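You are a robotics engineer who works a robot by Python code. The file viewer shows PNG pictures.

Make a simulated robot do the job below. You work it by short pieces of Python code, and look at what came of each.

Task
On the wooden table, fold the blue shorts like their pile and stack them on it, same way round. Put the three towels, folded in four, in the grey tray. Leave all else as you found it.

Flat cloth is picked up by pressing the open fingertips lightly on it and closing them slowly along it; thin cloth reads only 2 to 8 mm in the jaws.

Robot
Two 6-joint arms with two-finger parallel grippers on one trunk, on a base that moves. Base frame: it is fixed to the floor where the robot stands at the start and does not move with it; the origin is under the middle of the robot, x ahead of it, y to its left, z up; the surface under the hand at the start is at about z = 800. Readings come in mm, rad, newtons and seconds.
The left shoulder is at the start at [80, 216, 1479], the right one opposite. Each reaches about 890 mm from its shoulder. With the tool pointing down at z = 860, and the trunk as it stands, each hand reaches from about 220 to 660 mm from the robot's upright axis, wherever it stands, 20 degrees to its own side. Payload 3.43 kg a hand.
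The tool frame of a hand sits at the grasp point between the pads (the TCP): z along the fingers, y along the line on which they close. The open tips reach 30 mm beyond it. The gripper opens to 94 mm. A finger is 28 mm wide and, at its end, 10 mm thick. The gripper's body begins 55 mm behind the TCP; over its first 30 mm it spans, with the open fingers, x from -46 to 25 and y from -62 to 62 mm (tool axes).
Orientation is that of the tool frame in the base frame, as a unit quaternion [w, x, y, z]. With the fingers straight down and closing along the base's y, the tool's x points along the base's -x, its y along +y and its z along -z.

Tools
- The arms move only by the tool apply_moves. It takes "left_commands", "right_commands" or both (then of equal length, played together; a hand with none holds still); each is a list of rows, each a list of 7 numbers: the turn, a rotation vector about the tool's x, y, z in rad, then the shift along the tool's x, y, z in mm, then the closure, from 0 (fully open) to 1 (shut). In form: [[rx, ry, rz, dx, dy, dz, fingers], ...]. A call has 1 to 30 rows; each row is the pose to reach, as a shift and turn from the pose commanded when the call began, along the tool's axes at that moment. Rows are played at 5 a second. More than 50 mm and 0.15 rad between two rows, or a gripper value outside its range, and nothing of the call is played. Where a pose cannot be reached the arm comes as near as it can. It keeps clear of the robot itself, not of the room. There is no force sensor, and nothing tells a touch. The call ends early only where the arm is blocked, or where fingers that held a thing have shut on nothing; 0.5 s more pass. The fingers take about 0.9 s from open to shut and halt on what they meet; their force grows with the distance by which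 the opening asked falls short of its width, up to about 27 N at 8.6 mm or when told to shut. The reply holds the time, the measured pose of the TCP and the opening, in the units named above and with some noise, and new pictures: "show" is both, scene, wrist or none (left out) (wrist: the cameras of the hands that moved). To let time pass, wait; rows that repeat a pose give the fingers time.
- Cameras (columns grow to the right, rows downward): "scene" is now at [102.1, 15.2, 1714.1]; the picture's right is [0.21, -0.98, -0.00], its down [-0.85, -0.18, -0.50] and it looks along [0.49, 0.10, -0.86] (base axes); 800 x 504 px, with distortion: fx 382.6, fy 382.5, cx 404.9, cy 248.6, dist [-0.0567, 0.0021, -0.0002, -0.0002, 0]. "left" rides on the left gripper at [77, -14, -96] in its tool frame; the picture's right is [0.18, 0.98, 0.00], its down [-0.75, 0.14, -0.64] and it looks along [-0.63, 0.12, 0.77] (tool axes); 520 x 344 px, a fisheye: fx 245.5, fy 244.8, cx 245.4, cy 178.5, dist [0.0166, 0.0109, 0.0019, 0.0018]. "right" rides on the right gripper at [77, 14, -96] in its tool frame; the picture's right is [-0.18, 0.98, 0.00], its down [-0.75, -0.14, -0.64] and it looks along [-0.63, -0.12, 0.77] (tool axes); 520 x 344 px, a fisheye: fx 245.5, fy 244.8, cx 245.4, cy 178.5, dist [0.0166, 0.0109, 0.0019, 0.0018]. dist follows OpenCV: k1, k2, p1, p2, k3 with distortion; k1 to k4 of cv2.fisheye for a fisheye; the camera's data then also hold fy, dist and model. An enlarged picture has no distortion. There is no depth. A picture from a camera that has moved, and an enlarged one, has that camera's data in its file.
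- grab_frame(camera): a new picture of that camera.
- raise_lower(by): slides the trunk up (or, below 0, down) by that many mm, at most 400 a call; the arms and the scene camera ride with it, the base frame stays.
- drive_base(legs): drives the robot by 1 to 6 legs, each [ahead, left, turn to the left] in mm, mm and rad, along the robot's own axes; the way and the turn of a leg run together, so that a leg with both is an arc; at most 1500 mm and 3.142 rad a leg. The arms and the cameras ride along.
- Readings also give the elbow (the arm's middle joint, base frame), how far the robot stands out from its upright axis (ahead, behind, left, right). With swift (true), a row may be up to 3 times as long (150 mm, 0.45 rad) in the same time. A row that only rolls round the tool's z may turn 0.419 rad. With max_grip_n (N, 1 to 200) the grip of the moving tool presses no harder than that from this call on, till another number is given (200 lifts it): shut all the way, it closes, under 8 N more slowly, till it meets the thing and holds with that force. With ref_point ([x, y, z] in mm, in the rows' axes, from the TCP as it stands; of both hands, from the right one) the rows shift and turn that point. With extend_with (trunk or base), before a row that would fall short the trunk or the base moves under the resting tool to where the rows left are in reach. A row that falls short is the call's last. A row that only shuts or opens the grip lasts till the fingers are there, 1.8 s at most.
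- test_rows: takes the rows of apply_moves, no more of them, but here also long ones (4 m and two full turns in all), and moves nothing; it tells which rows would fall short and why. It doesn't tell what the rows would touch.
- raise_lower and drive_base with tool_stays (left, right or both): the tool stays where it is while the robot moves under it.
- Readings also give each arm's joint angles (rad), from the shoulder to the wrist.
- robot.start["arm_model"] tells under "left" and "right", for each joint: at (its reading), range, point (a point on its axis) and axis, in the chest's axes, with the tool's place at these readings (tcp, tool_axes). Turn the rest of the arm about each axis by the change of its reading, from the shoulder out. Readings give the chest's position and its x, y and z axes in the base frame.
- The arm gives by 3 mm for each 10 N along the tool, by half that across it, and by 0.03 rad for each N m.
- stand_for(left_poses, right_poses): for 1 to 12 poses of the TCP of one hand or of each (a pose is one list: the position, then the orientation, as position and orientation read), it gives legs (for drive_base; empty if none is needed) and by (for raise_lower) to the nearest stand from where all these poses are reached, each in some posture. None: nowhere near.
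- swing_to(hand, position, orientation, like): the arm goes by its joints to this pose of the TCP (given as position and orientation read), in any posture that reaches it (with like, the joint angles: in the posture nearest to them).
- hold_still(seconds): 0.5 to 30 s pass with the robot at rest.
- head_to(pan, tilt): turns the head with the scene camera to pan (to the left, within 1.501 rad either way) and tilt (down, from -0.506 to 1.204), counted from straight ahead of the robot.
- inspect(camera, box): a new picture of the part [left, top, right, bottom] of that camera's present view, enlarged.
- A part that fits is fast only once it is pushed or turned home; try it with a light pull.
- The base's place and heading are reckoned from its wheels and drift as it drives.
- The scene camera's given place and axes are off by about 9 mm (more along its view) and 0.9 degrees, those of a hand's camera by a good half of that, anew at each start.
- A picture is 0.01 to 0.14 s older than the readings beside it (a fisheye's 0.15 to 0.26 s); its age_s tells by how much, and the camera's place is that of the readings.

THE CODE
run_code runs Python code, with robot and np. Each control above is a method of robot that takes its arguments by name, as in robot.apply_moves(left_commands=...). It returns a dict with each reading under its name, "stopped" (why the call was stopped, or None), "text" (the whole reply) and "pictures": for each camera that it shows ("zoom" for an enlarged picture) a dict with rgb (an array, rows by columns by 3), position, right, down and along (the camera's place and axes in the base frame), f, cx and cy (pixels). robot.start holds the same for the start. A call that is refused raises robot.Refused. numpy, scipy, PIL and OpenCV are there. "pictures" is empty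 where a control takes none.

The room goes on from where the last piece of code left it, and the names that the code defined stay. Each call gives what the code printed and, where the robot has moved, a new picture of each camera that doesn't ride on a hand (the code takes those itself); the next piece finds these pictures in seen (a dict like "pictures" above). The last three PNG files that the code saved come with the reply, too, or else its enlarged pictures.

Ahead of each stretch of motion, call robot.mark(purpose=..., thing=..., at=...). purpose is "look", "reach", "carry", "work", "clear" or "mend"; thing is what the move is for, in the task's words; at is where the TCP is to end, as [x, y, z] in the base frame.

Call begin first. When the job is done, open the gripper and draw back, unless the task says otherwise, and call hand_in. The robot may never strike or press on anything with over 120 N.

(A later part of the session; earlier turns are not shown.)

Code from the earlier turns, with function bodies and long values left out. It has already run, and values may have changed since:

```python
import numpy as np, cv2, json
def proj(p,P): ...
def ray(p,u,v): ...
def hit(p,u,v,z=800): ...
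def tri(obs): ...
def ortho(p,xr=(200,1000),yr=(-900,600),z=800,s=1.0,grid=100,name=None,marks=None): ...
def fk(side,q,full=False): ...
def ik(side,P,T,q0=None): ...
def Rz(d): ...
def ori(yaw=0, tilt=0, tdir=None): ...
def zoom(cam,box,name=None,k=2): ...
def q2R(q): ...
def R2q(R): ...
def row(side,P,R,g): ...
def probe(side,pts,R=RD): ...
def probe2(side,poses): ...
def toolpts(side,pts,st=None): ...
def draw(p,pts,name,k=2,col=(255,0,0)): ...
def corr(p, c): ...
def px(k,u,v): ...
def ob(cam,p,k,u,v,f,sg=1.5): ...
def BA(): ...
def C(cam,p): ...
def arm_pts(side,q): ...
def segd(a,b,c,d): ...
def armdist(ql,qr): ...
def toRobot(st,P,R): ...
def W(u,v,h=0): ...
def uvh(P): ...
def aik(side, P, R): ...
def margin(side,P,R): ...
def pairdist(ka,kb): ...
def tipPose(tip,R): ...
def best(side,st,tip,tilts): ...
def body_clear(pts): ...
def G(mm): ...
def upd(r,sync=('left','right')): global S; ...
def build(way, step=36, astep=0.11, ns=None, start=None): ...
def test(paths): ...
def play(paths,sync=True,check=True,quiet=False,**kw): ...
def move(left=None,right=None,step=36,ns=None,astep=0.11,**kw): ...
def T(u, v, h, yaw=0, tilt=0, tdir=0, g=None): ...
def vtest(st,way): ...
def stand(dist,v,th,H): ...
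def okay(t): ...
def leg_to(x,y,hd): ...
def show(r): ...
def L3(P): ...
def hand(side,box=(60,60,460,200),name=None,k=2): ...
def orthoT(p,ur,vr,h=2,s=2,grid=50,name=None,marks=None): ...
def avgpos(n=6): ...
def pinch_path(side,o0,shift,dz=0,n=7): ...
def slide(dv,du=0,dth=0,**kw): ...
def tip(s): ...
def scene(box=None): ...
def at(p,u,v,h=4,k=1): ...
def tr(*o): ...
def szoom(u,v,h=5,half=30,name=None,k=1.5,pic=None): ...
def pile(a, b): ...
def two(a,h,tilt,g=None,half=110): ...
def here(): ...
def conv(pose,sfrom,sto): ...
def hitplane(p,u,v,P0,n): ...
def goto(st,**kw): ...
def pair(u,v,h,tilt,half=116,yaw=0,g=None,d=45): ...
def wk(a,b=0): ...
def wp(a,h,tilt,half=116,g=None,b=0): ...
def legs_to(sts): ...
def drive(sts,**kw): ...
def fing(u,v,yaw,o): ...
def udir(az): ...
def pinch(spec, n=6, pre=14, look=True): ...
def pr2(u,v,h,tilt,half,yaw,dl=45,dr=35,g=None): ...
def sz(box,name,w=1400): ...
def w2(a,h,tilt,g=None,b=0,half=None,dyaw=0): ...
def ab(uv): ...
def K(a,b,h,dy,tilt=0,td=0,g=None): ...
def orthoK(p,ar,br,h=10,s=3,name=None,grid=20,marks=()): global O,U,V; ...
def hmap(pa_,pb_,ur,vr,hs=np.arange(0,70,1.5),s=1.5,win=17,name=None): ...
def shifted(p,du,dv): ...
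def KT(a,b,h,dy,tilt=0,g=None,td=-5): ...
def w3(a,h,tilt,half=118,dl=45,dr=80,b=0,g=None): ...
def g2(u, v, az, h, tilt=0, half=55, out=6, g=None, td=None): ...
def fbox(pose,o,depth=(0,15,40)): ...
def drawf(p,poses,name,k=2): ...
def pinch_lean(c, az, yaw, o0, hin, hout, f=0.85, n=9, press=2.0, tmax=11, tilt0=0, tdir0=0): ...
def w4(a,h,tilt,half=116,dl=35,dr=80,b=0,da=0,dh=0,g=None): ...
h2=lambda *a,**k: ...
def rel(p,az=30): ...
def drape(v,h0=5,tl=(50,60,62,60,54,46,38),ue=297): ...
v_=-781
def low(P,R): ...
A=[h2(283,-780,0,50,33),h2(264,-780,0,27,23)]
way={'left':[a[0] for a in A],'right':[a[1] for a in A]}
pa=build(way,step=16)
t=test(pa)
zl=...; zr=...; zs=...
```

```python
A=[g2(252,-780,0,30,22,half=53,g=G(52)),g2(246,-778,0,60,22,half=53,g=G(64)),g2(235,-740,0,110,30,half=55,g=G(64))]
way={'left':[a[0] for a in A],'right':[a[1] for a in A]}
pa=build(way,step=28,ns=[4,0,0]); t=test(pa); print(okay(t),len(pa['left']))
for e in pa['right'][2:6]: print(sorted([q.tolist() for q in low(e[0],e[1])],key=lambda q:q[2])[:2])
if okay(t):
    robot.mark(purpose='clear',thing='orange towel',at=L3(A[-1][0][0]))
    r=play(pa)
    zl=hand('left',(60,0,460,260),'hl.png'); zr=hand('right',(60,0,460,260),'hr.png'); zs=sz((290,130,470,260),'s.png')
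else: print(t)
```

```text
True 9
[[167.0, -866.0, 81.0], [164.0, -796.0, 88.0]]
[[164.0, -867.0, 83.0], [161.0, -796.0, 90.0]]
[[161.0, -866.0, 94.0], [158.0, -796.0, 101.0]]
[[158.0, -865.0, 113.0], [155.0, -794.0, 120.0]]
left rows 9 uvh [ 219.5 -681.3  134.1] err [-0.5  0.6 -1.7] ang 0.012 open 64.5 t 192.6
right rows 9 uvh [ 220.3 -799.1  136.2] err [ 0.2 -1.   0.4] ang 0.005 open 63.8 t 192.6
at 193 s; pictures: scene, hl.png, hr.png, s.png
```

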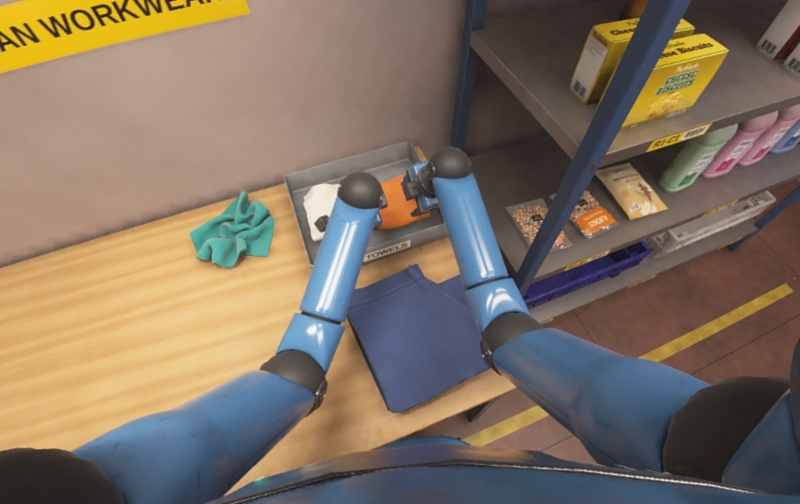

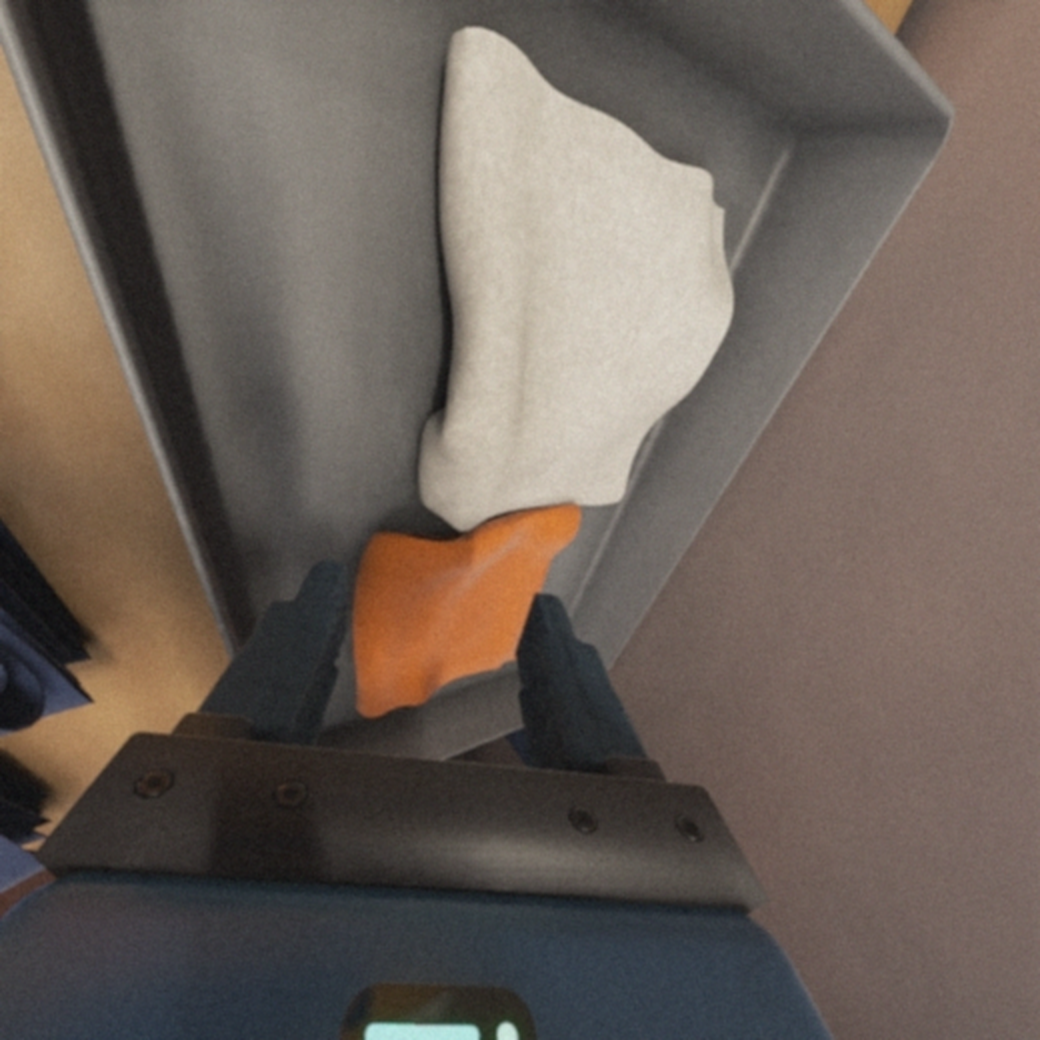

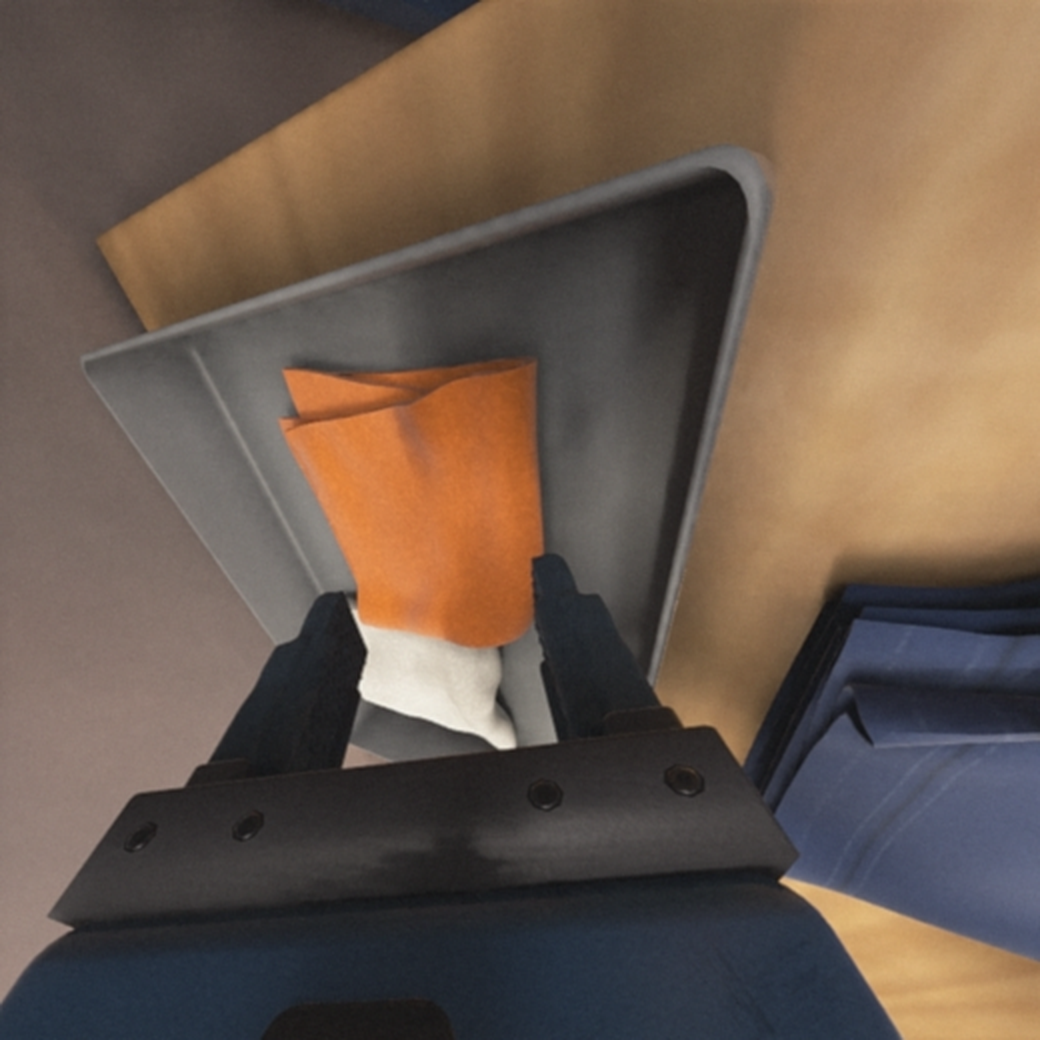

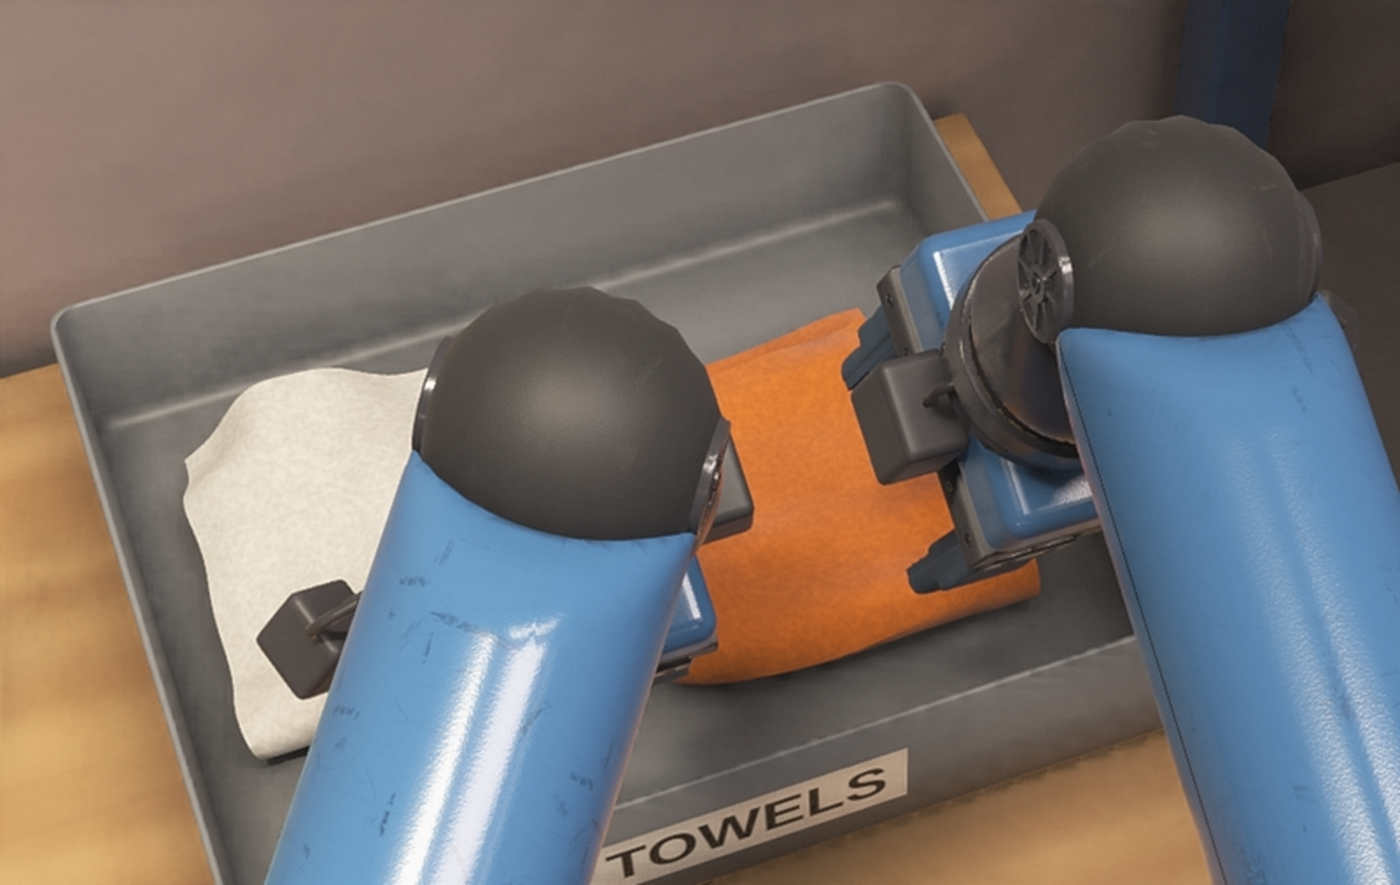

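```python
zr2=hand('right',(150,50,290,190),'hr.png'); zl2=hand('left',(190,0,350,200),'hl.png')
for nm,p,q,h in [('lower far-right',zr,(283,369),8),('upper far-right',zr,(279,419),20),('upper2',zr,(286,432),24),('near-right',zr,(536,359),14),('far-left',zl,(578,505),22),('near-left',zl,(374,533),15),('w near-left',zl,(462,30),12),('w near-right',zl,(425,490),15),('w right',zl,(465,530),15),('w far right',zl,(622,500),12)]:
    print(nm,at(p,*q,h,2))
print(tr((zr,2,279,419),(zs,1.75,858,309)),tr((zr,2,536,359),(zs,1.75,1040,597)),tr((zl,2,462,30),(zs,1.75,262,757)))
```

```text
lower far-right [ 386. -856.    8.]
upper far-right [ 392. -836.   20.]
upper2 [ 386. -830.   24.]
near-right [ 235. -848.   14.]
far-left [ 386. -695.   22.]
near-left [ 246. -705.   15.]
w near-left [ 270. -551.   12.]
w near-right [ 274. -683.   15.]
w right [ 304. -709.   15.]
w far right [ 444. -699.   12.]
(array([ 394.6, -835.2,   17.4]), array([0.5, 0.5])) (array([ 234.6, -849.2,   12.6]), array([1.5, 1.5])) (array([ 269.9, -551.9,    9.6]), array([1.7, 1.7]))
at 193 s; pictures: hr.png, hl.png
```

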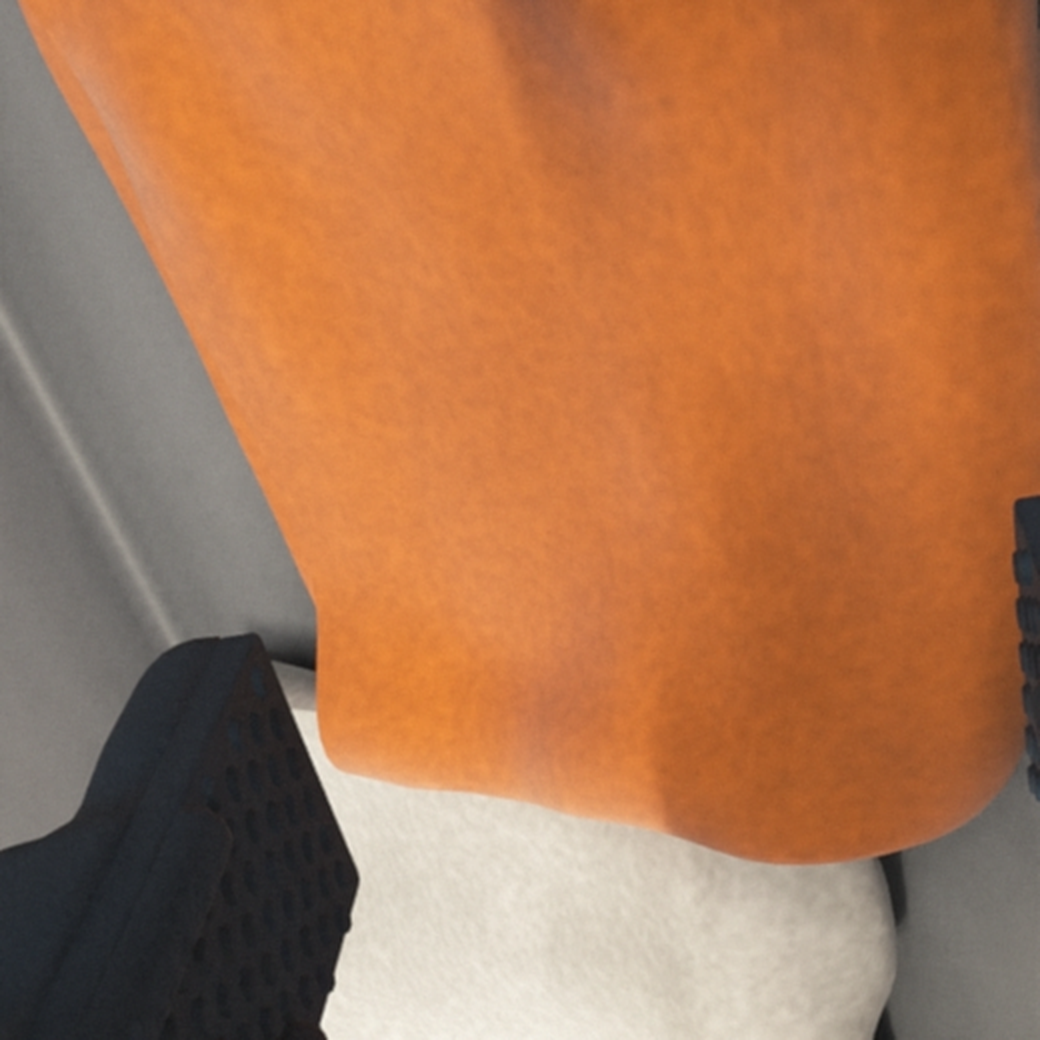

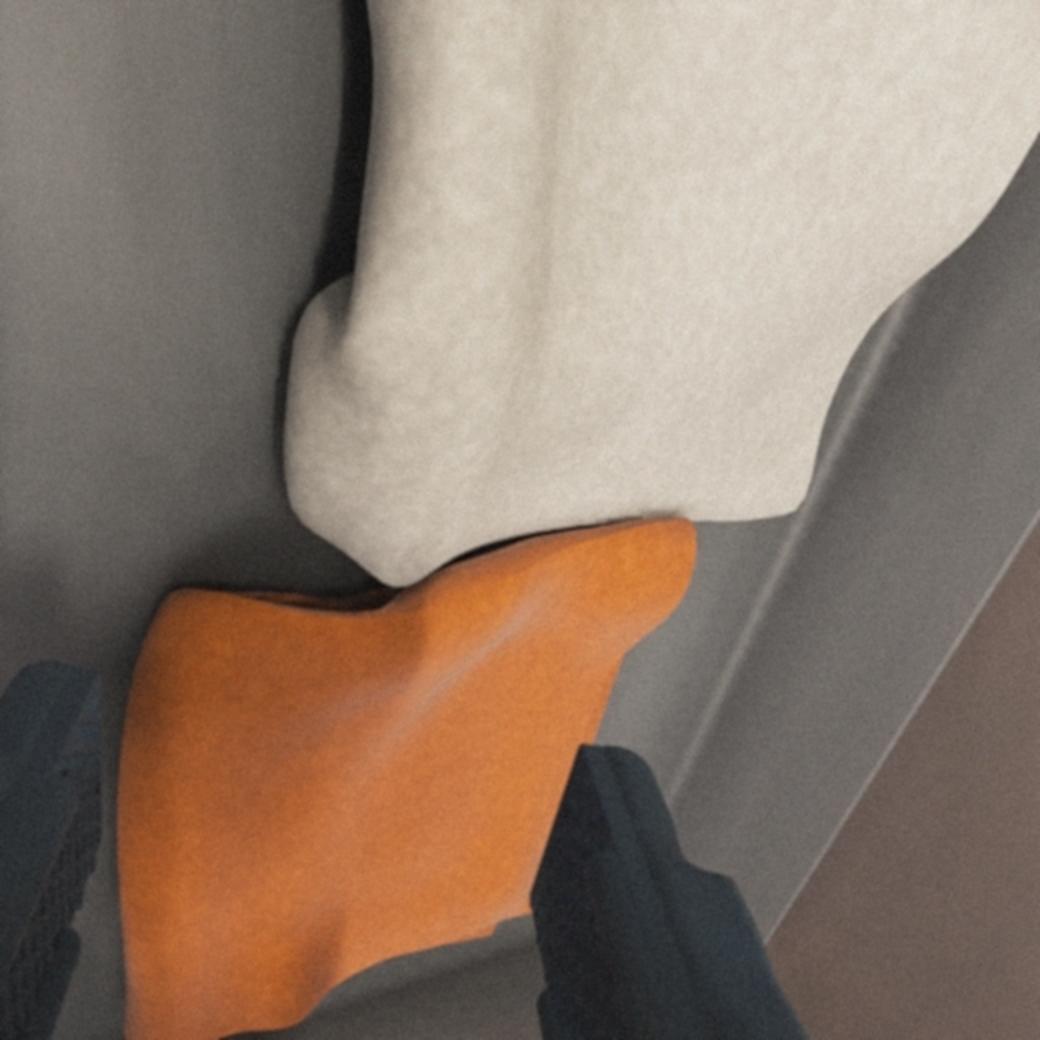

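```python
A=[g2(240,-680,0,108,31,half=56,g=G(64)),g2(258,-628,0,84,32,half=56,g=G(64))]
way={'left':[(a[0][0],a[0][1],None) for a in A],'right':[(a[1][0],a[1][1],None) for a in A]}
robot.mark(purpose='mend',thing='white towel',at=L3(A[-1][0][0]))
r=move(**way,step=30)
zl=hand('left',(100,20,400,240),'hl.png'); zr=hand('right',(100,20,400,240),'hr.png'); zs=sz((290,130,470,260),'s.png')
```

```text
left rows 4 uvh [ 243.3 -568.4  109.9] err [1.2 0.4 0.6] ang 0.007 open 64.5 t 194.5
right rows 4 uvh [ 242.3 -687.4  109.2] err [ 0.1 -0.3 -0.1] ang 0.007 open 63.8 t 194.5
at 195 s; pictures: scene, hl.png, hr.png, s.png
```

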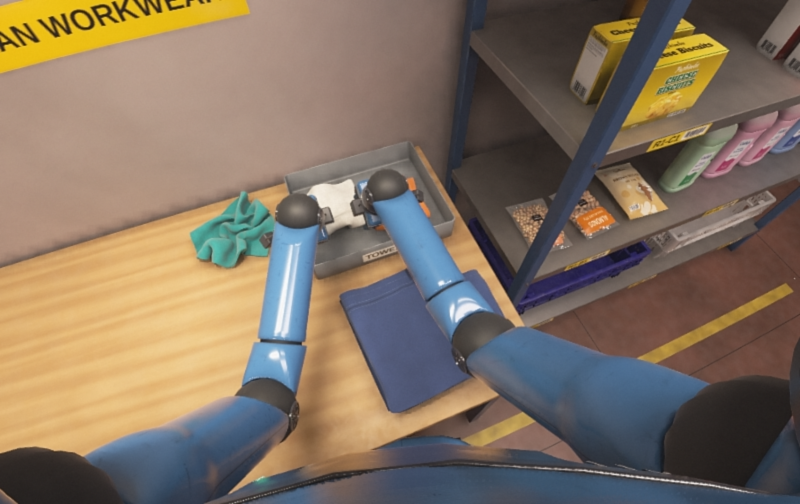

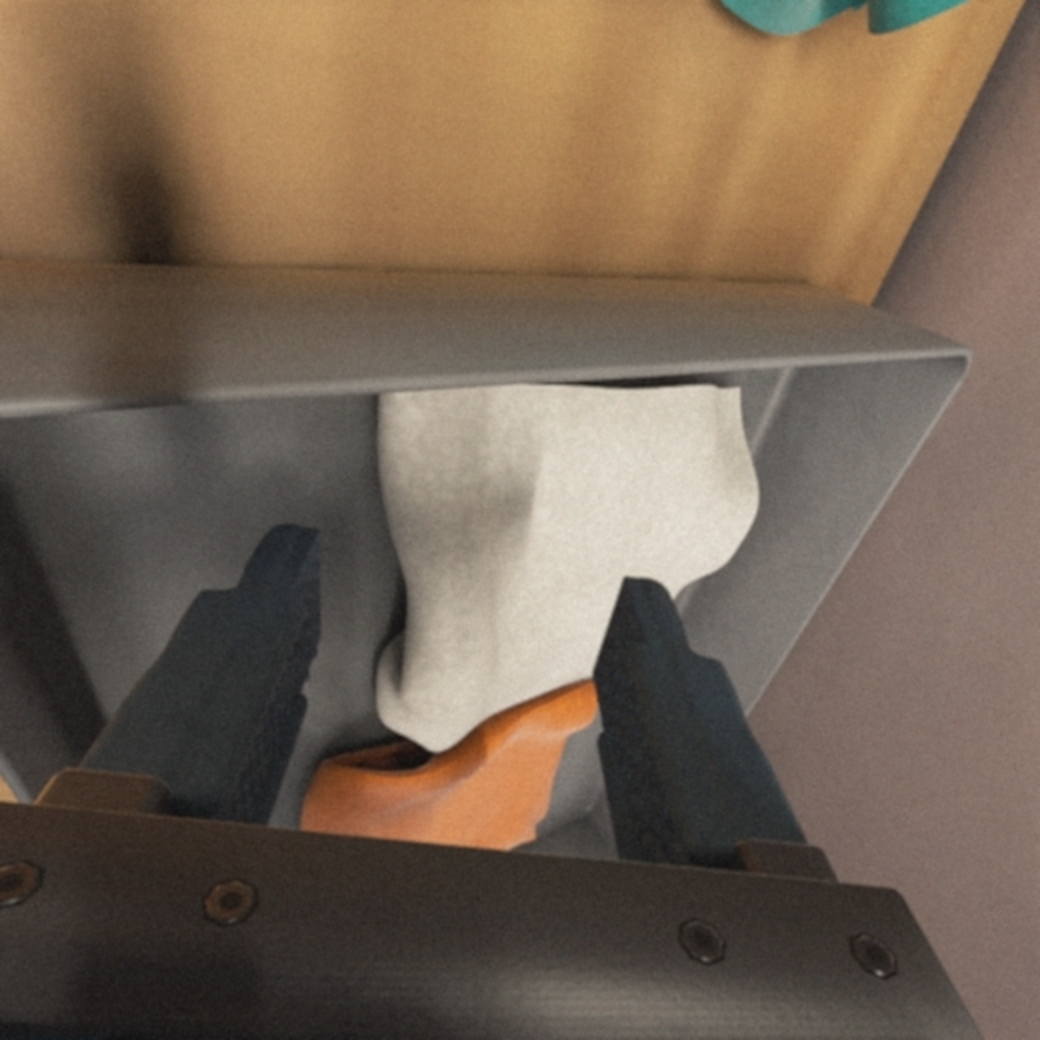

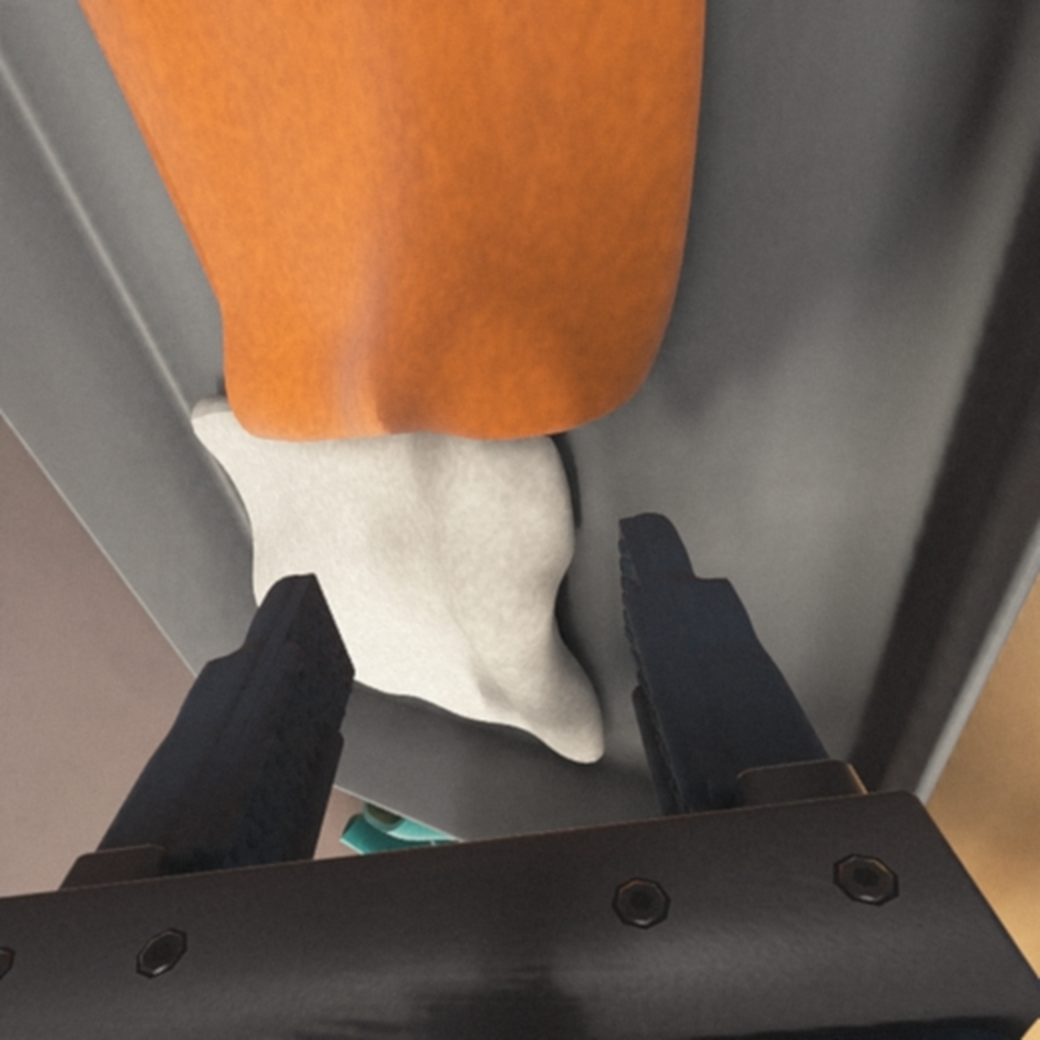

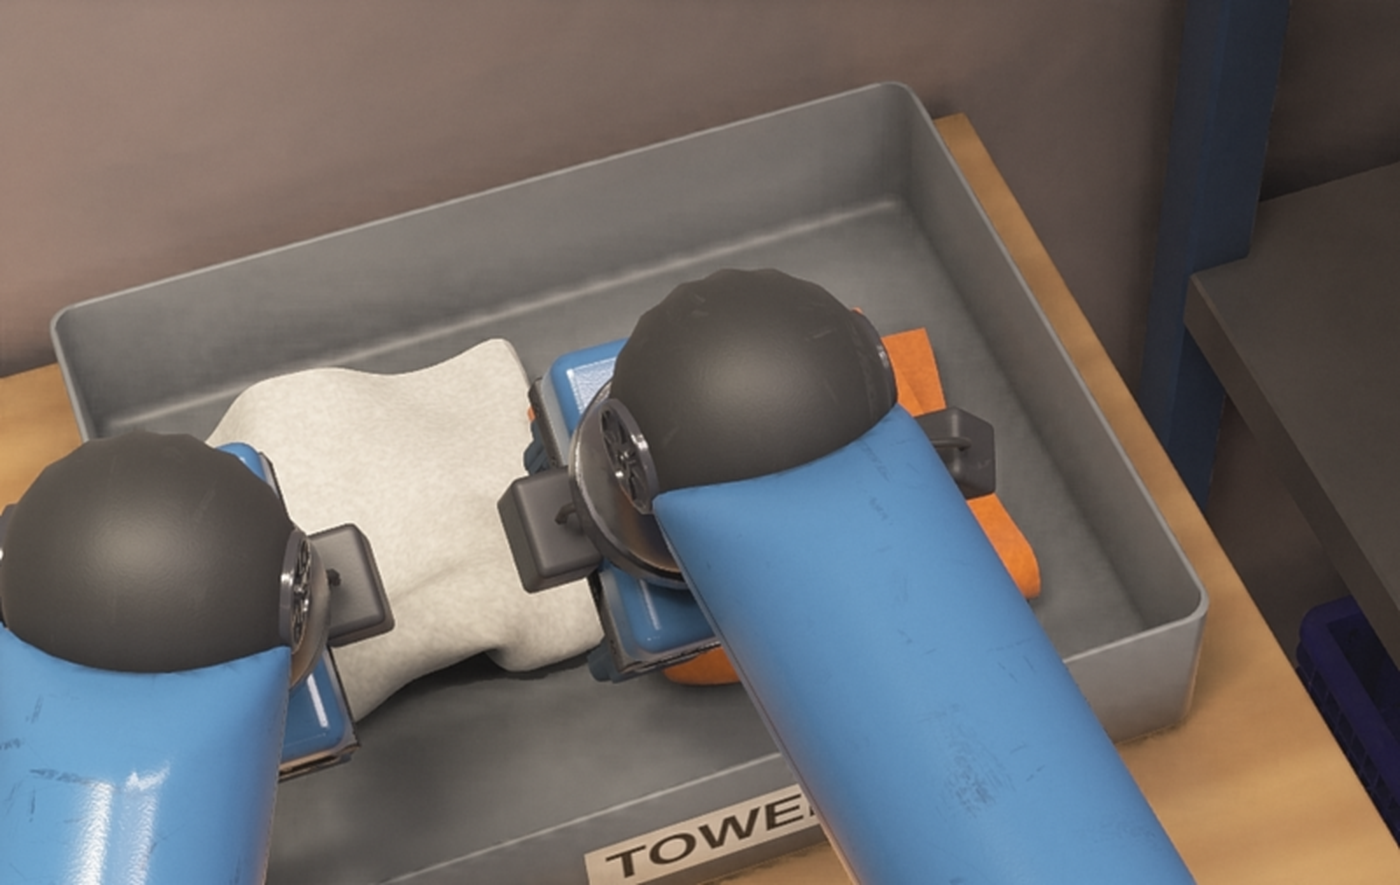

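```python
from scipy.ndimage import gaussian_filter as gf
zl3=hand('left',(190,85,330,190),'hl.png'); zr3=hand('right',(170,100,310,200),'hr.png'); zs3=sz((315,175,375,240),'s.png')
def sweep(ps,ur,vr,hs,s=2,w=7):
    best=None; Cs=[]
    for h in hs:
        I=[]
        for p in ps:
            g=orthoT(p,ur,vr,h,s,0).astype(np.float32).mean(2); m=g>0
            g=gf(g,1.0)-gf(g,5); g=g/np.sqrt(gf(g*g,w)+0.05); I.append(g*m)
        c=0
        for i in range(len(I)):
            for j in range(i): c=c+gf(I[i]*I[j],w)
        Cs.append(c)
    Cs=np.array(Cs); return np.array(hs)[Cs.argmax(0)],Cs.max(0)
Hm,Cm=sweep([zl3,zl2,zr3,zs3],(250,450),(-730,-540),np.arange(4,56,1.0))
print('    ',*['%5d'%v for v in range(-550,-725,-12)])
for u in range(440,255,-10): print(u,*['%5s'%(('%d'%Hm[int((450-u)*2),int((-540-v)*2)])+('' if Cm[int((450-u)*2),int((-540-v)*2)]>0.9 else '?')) for v in range(-550,-725,-12)])
```

```text
-550  -562  -574  -586  -598  -610  -622  -634  -646  -658  -670  -682  -694  -706  -718
440   20?   18?    4?   11?   17?   10?    6?    4?   31?   34?   31?   34?   45?    4?   16?
430   22?   21?   11?   20?   26?   17?    8?   12?   39?   19?   18?    18    4?   22?   22?
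420   35?   34?   18?   31?   32?    11    39    32    26   21?   23?   23?    22   25?   21?
410   50?   47?   31?    4?   40?   45?    5?   22?   12?   42?   12?   43?   22?   29?   25?
400   48?    6?   38?   32?   45?   40?   38?   34?   48?    46   24?   22?   23?   48?   18?
390   19?   13?   43?   10?    6?    6?   39?    36   45?   45?   16?    4?    25   54?   16?
380   34?    9?   18?   25?    5?   38?   18?   34?   10?   20?   22?   12?    22   47?   44?
370   14?   19?   11?   42?   41?   39?   39?   41?   49?   32?   26?    25    24    55   13?
360   38?   21?   37?   33?   35?   37?   40?   27?    4?   20?   34?    9?    23   13?   11?
350   36?   42?   13?   48?   33?   16?   39?   38?   43?    8?   20?   54?    23   25?    4?
340   34?   28?   18?   47?   47?   25?   44?    43    42   39?   16?    45    24   39?   21?
330    34   55?   27?   28?   12?   16?    7?   43?   49?   14?    12   26?    25   10?   12?
320   44?   44?   26?   24?   30?   41?   39?    47    23    24    24    7?    26   36?   36?
310   18?    4?   14?   28?    49   28?    39    31    44     4   18?   24?   51?   51?   18?
300   19?   26?   27?    7?   54?    6?    50    45    47    4?   48?   10?    32   44?   25?
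290   21?   41?   25?   38?   42?    21    25    55    51   11?   27?   11?   27?   55?    4?
280   23?    4?    6?   24?   13?    41    12    17    20     5     4     8   12?   36?    4?
270   17?    7?   42?    10    13     8    26    29    15     7     9    14   17?    32    5?
260   47?   55?   17?   15?   19?    16    15    14    18    14    14   21?   55?    29   38?
at 195 s; pictures: hl.png, hr.png, s.png
```

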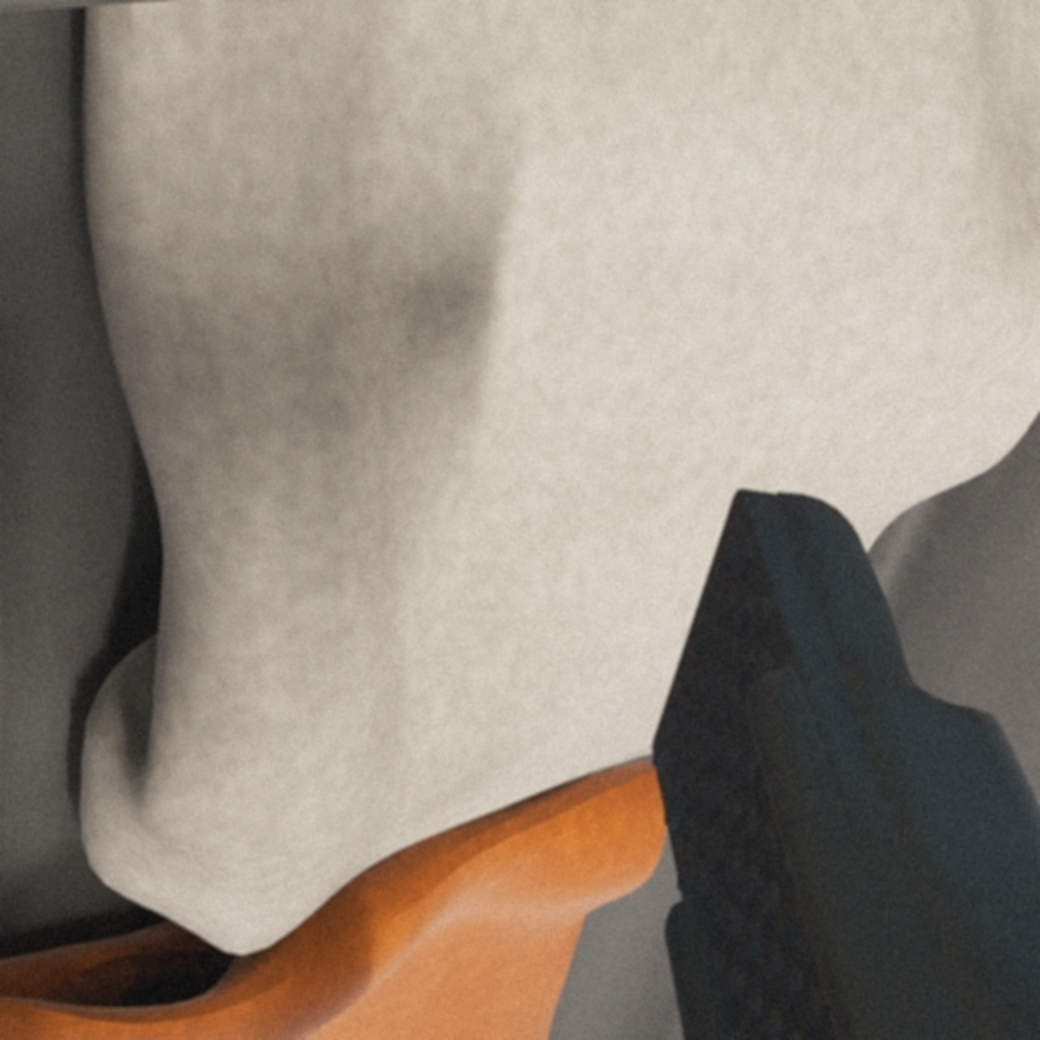

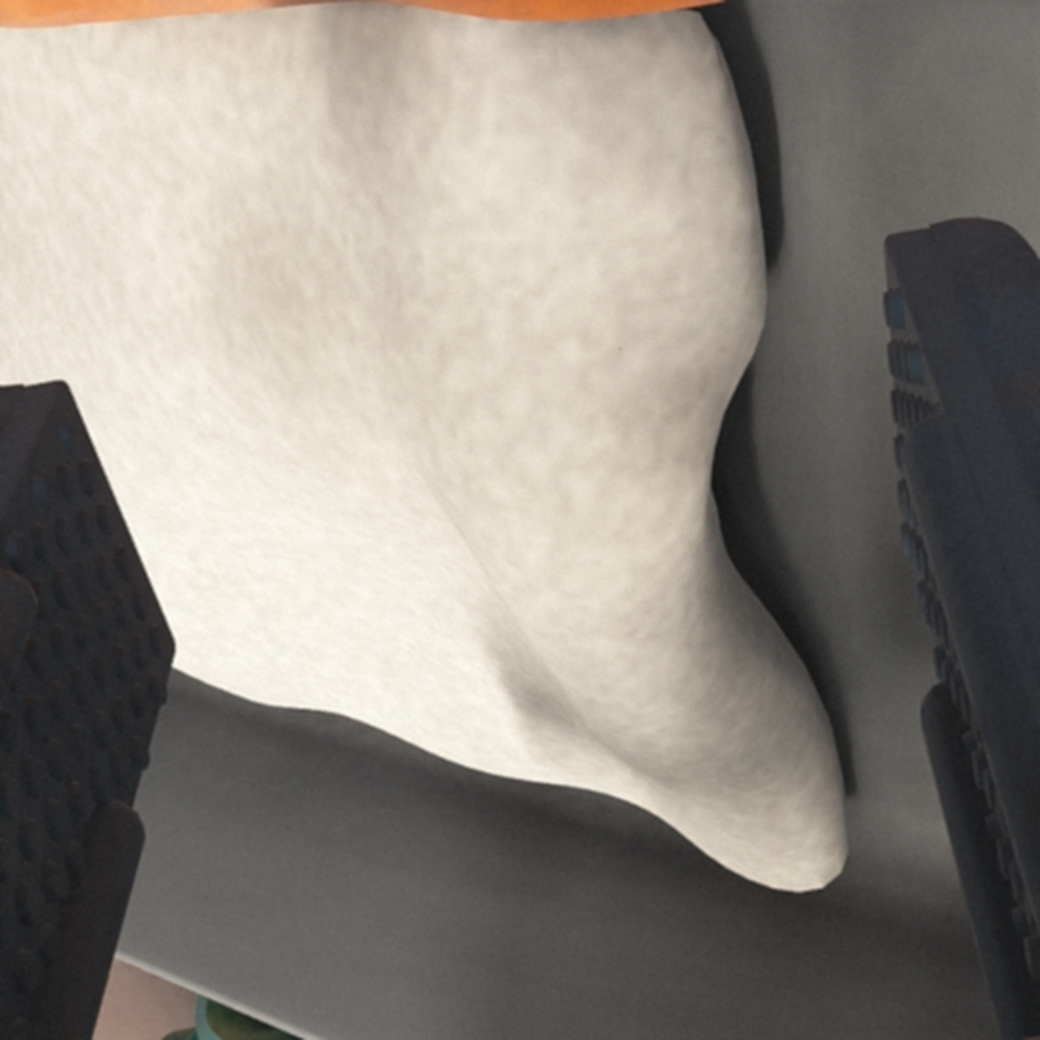

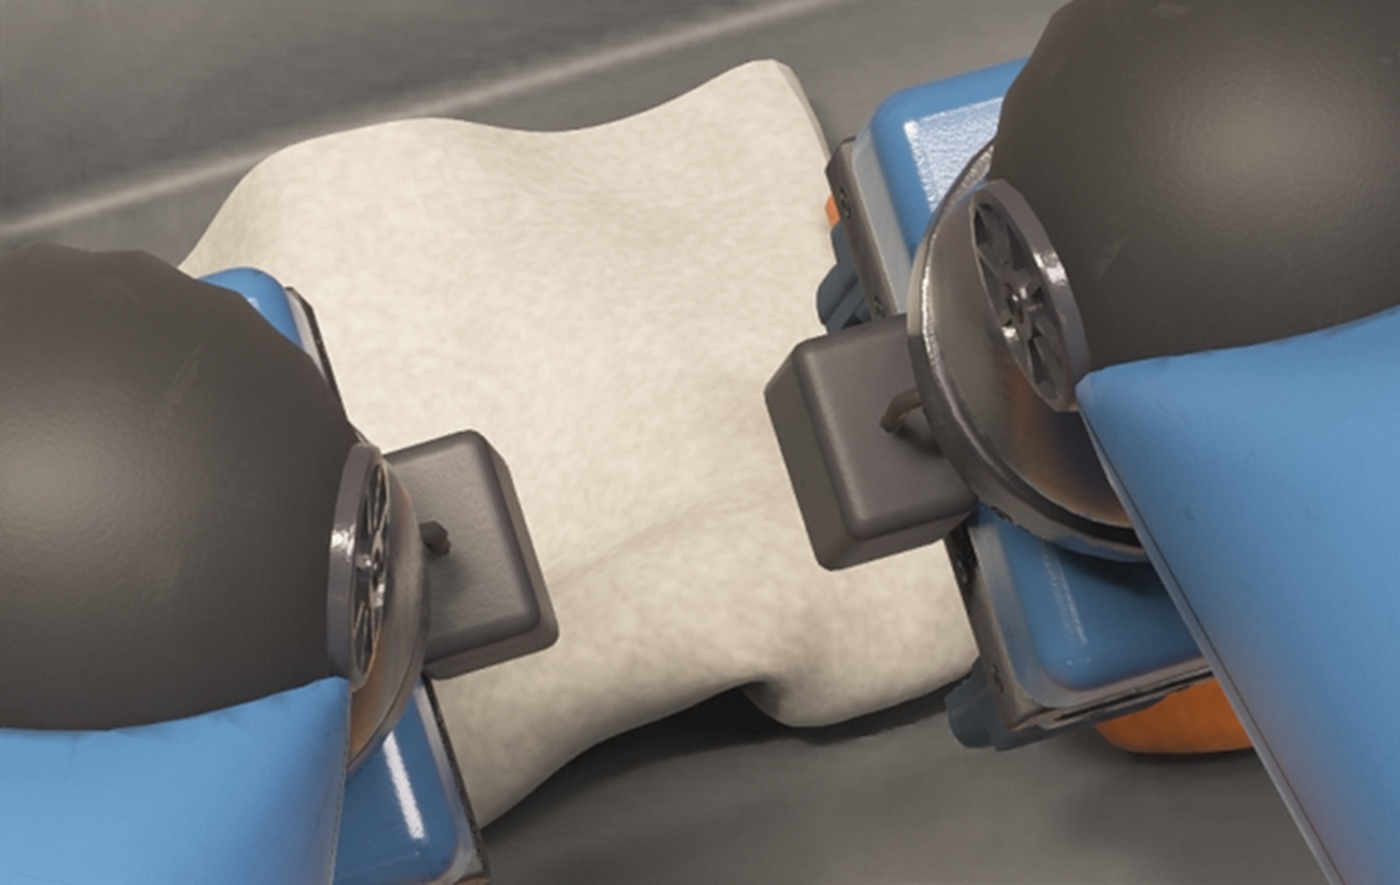

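```python
def ends(uL,uR,hL,hR,t,o=None,vL=-571,vR=-681):
    a=g2(uL,vL-55,0,hL,t,g=None if o is None else G(o))[0]; b=g2(uR,vR+55,0,hR,t,g=None if o is None else G(o))[1]
    return a,b
for t_ in (6,9,12,15,18):
    a,b=ends(292,297,10,10,t_)
    print(t_,robot.test_rows(left_commands=[row('left',a[0],a[1],0)],right_commands=[row('right',b[0],b[1],0)])['text'])
a,b=ends(290,296,11,11,10)
drawf(zl,[(a,58),(b,58)],'hl.png'); drawf(zr,[(a,58),(b,58)],'hr.png')
```

```text
6 right hand would fall short: row 1 (row 1: the arm is stretched; short by 30.0 mm and 0.14 rad; the last pose is in reach with the trunk moved by -150.0 mm; with extend_with the robot looks for a place from which the rows are in reach)
9 right hand would fall short: row 1 (row 1: the arm is stretched; short by 25.0 mm and 0.122 rad; the last pose is in reach with the trunk moved by -150.0 mm; with extend_with the robot looks for a place from which the rows are in reach)
12 right hand would fall short: row 1 (row 1: the arm is stretched; short by 21.0 mm and 0.087 rad; the last pose is in reach with the trunk moved by -100.0 mm; with extend_with the robot looks for a place from which the rows are in reach)
15 right hand would fall short: row 1 (row 1: the arm is stretched; short by 16.0 mm and 0.052 rad; the last pose is in reach with the trunk moved by -50.0 mm; with extend_with the robot looks for a place from which the rows are in reach)
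18 right hand would fall short: row 1 (row 1: the arm is stretched; short by 10.0 mm and 0.017 rad; the last pose is in reach with the trunk moved by -50.0 mm; with extend_with the robot looks for a place from which the rows are in reach)
at 195 s; pictures: scene, hl.png, hr.png
```

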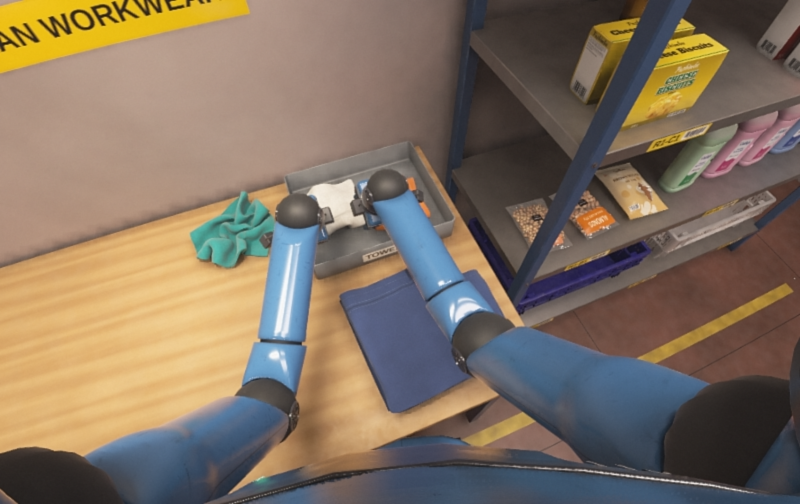

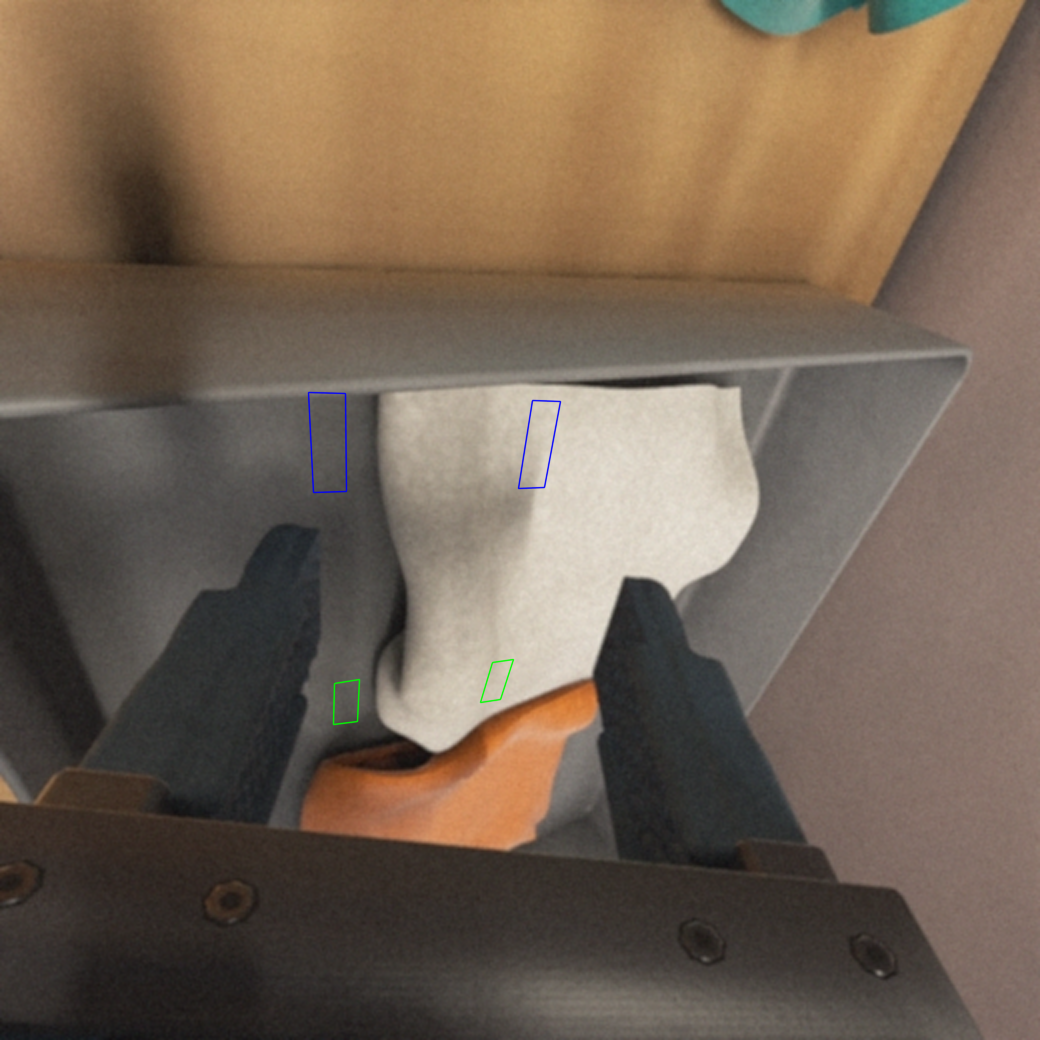

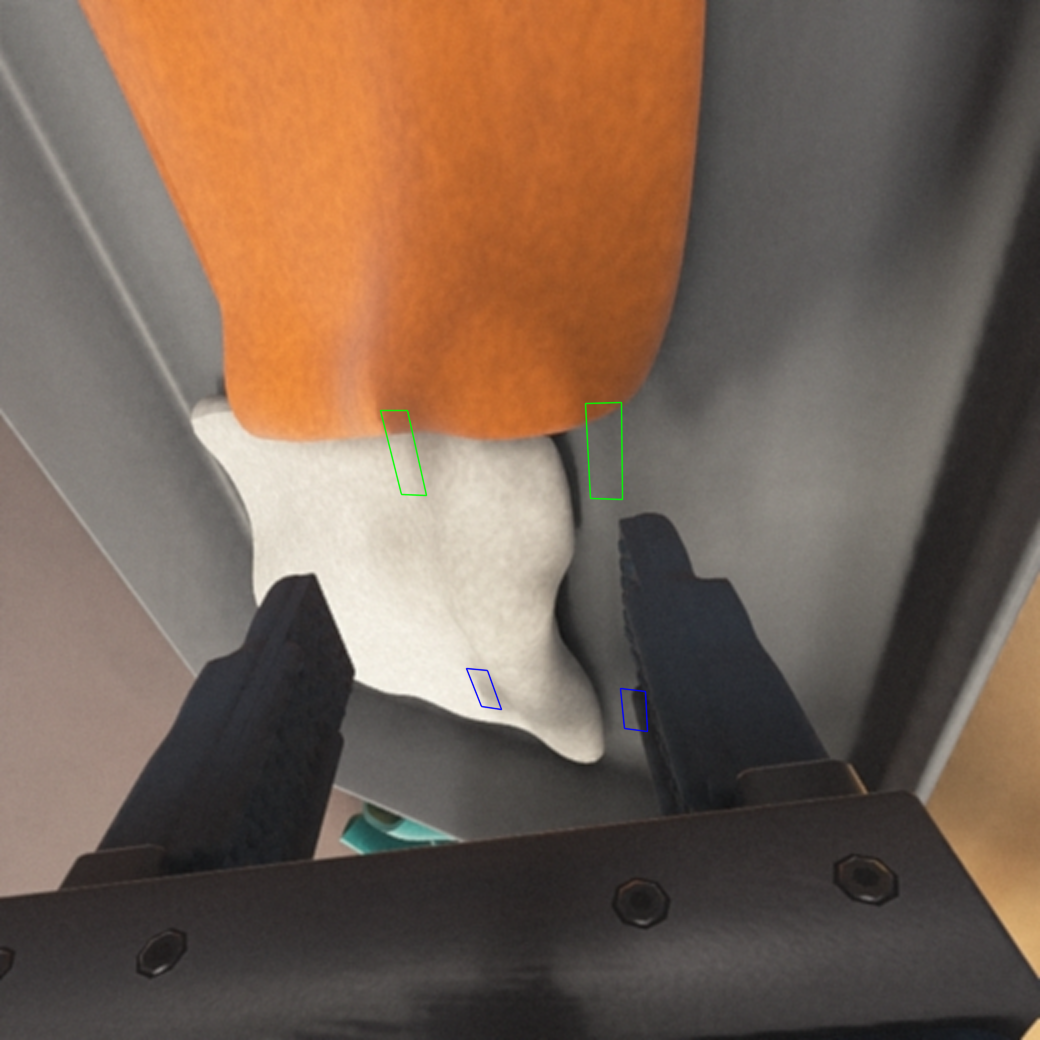

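```python
for th,H in [(-8,1360),(-5,1360),(-2,1360),(-5,1320),(-8,1300)]:
    st=stand(178,-545,th,H); res=[]
    for t_ in (8,11,14):
        a,b=ends(292,297,10,10,t_); res.append(vtest(st,{'left':[a],'right':[b]})[:60])
    A=[g2(300,-626,0,120,35),g2(330,-622,0,175,50),g2(420,-618,0,155,66),g2(378,-618,0,124,62),g2(264,-618,0,27,23)]
    res.append(vtest(st,{'left':[a[0] for a in A],'right':[a[1] for a in A]})[:90])
    print(th,H,res)
```

```text
-8 1360 ['right hand would fall short: row 1 (row 1: the arm is stretc', 'right hand would fall short: row 1 (row 1: the arm is stretc', 'every row is in reach', 'every row is in reach']
-5 1360 ['right hand would fall short: row 1 (row 1: the arm is stretc', 'every row is in reach', 'every row is in reach', 'every row is in reach']
-2 1360 ['left hand would fall short: row 1 (row 1: the arm is stretch', 'every row is in reach', 'every row is in reach', 'every row is in reach']
-5 1320 ['every row is in reach', 'every row is in reach', 'every row is in reach', 'every row is in reach']
-8 1300 ['every row is in reach', 'every row is in reach', 'every row is in reach', 'every row is in reach']
at 195 s; pictures: scene
```

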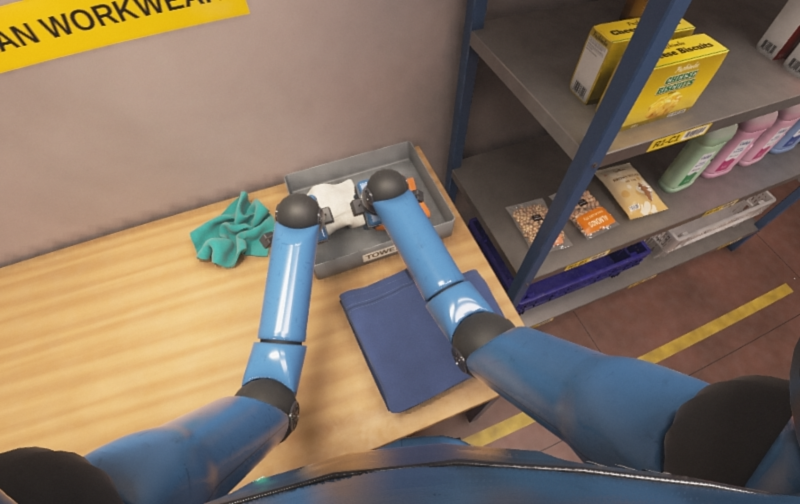

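```python
st=stand(176,-520,-4,1360)
a,b=ends(292,297,10,10,11); ok=vtest(st,{'left':[a],'right':[b]}); print(ok)
if ok.startswith('every'):
    robot.mark(purpose='mend',thing='white towel',at=L3(a[0]))
    r=drive([st],tool_stays='both'); print(tip('left'),tip('right'))
    zl=hand('left',(100,20,400,240),None); zr=hand('right',(100,20,400,240),None)
    a,b=ends(292,297,11,11,11)
    drawf(zl,[(a,58),(b,58)],'hl.png'); drawf(zr,[(a,58),(b,58)],'hr.png')
    print(robot.test_rows(left_commands=[row('left',a[0],a[1],0)],right_commands=[row('right',b[0],b[1],0)])['text'])
```

```text
every row is in reach
None base [-404. -521.] -4.6 H 1359.9 t 197.1
[ 258.89581209 -573.04248321   84.8551912 ] [ 258.18581315 -685.515961     83.51181098]
every row is in reach
at 197 s; pictures: scene, hl.png, hr.png
```

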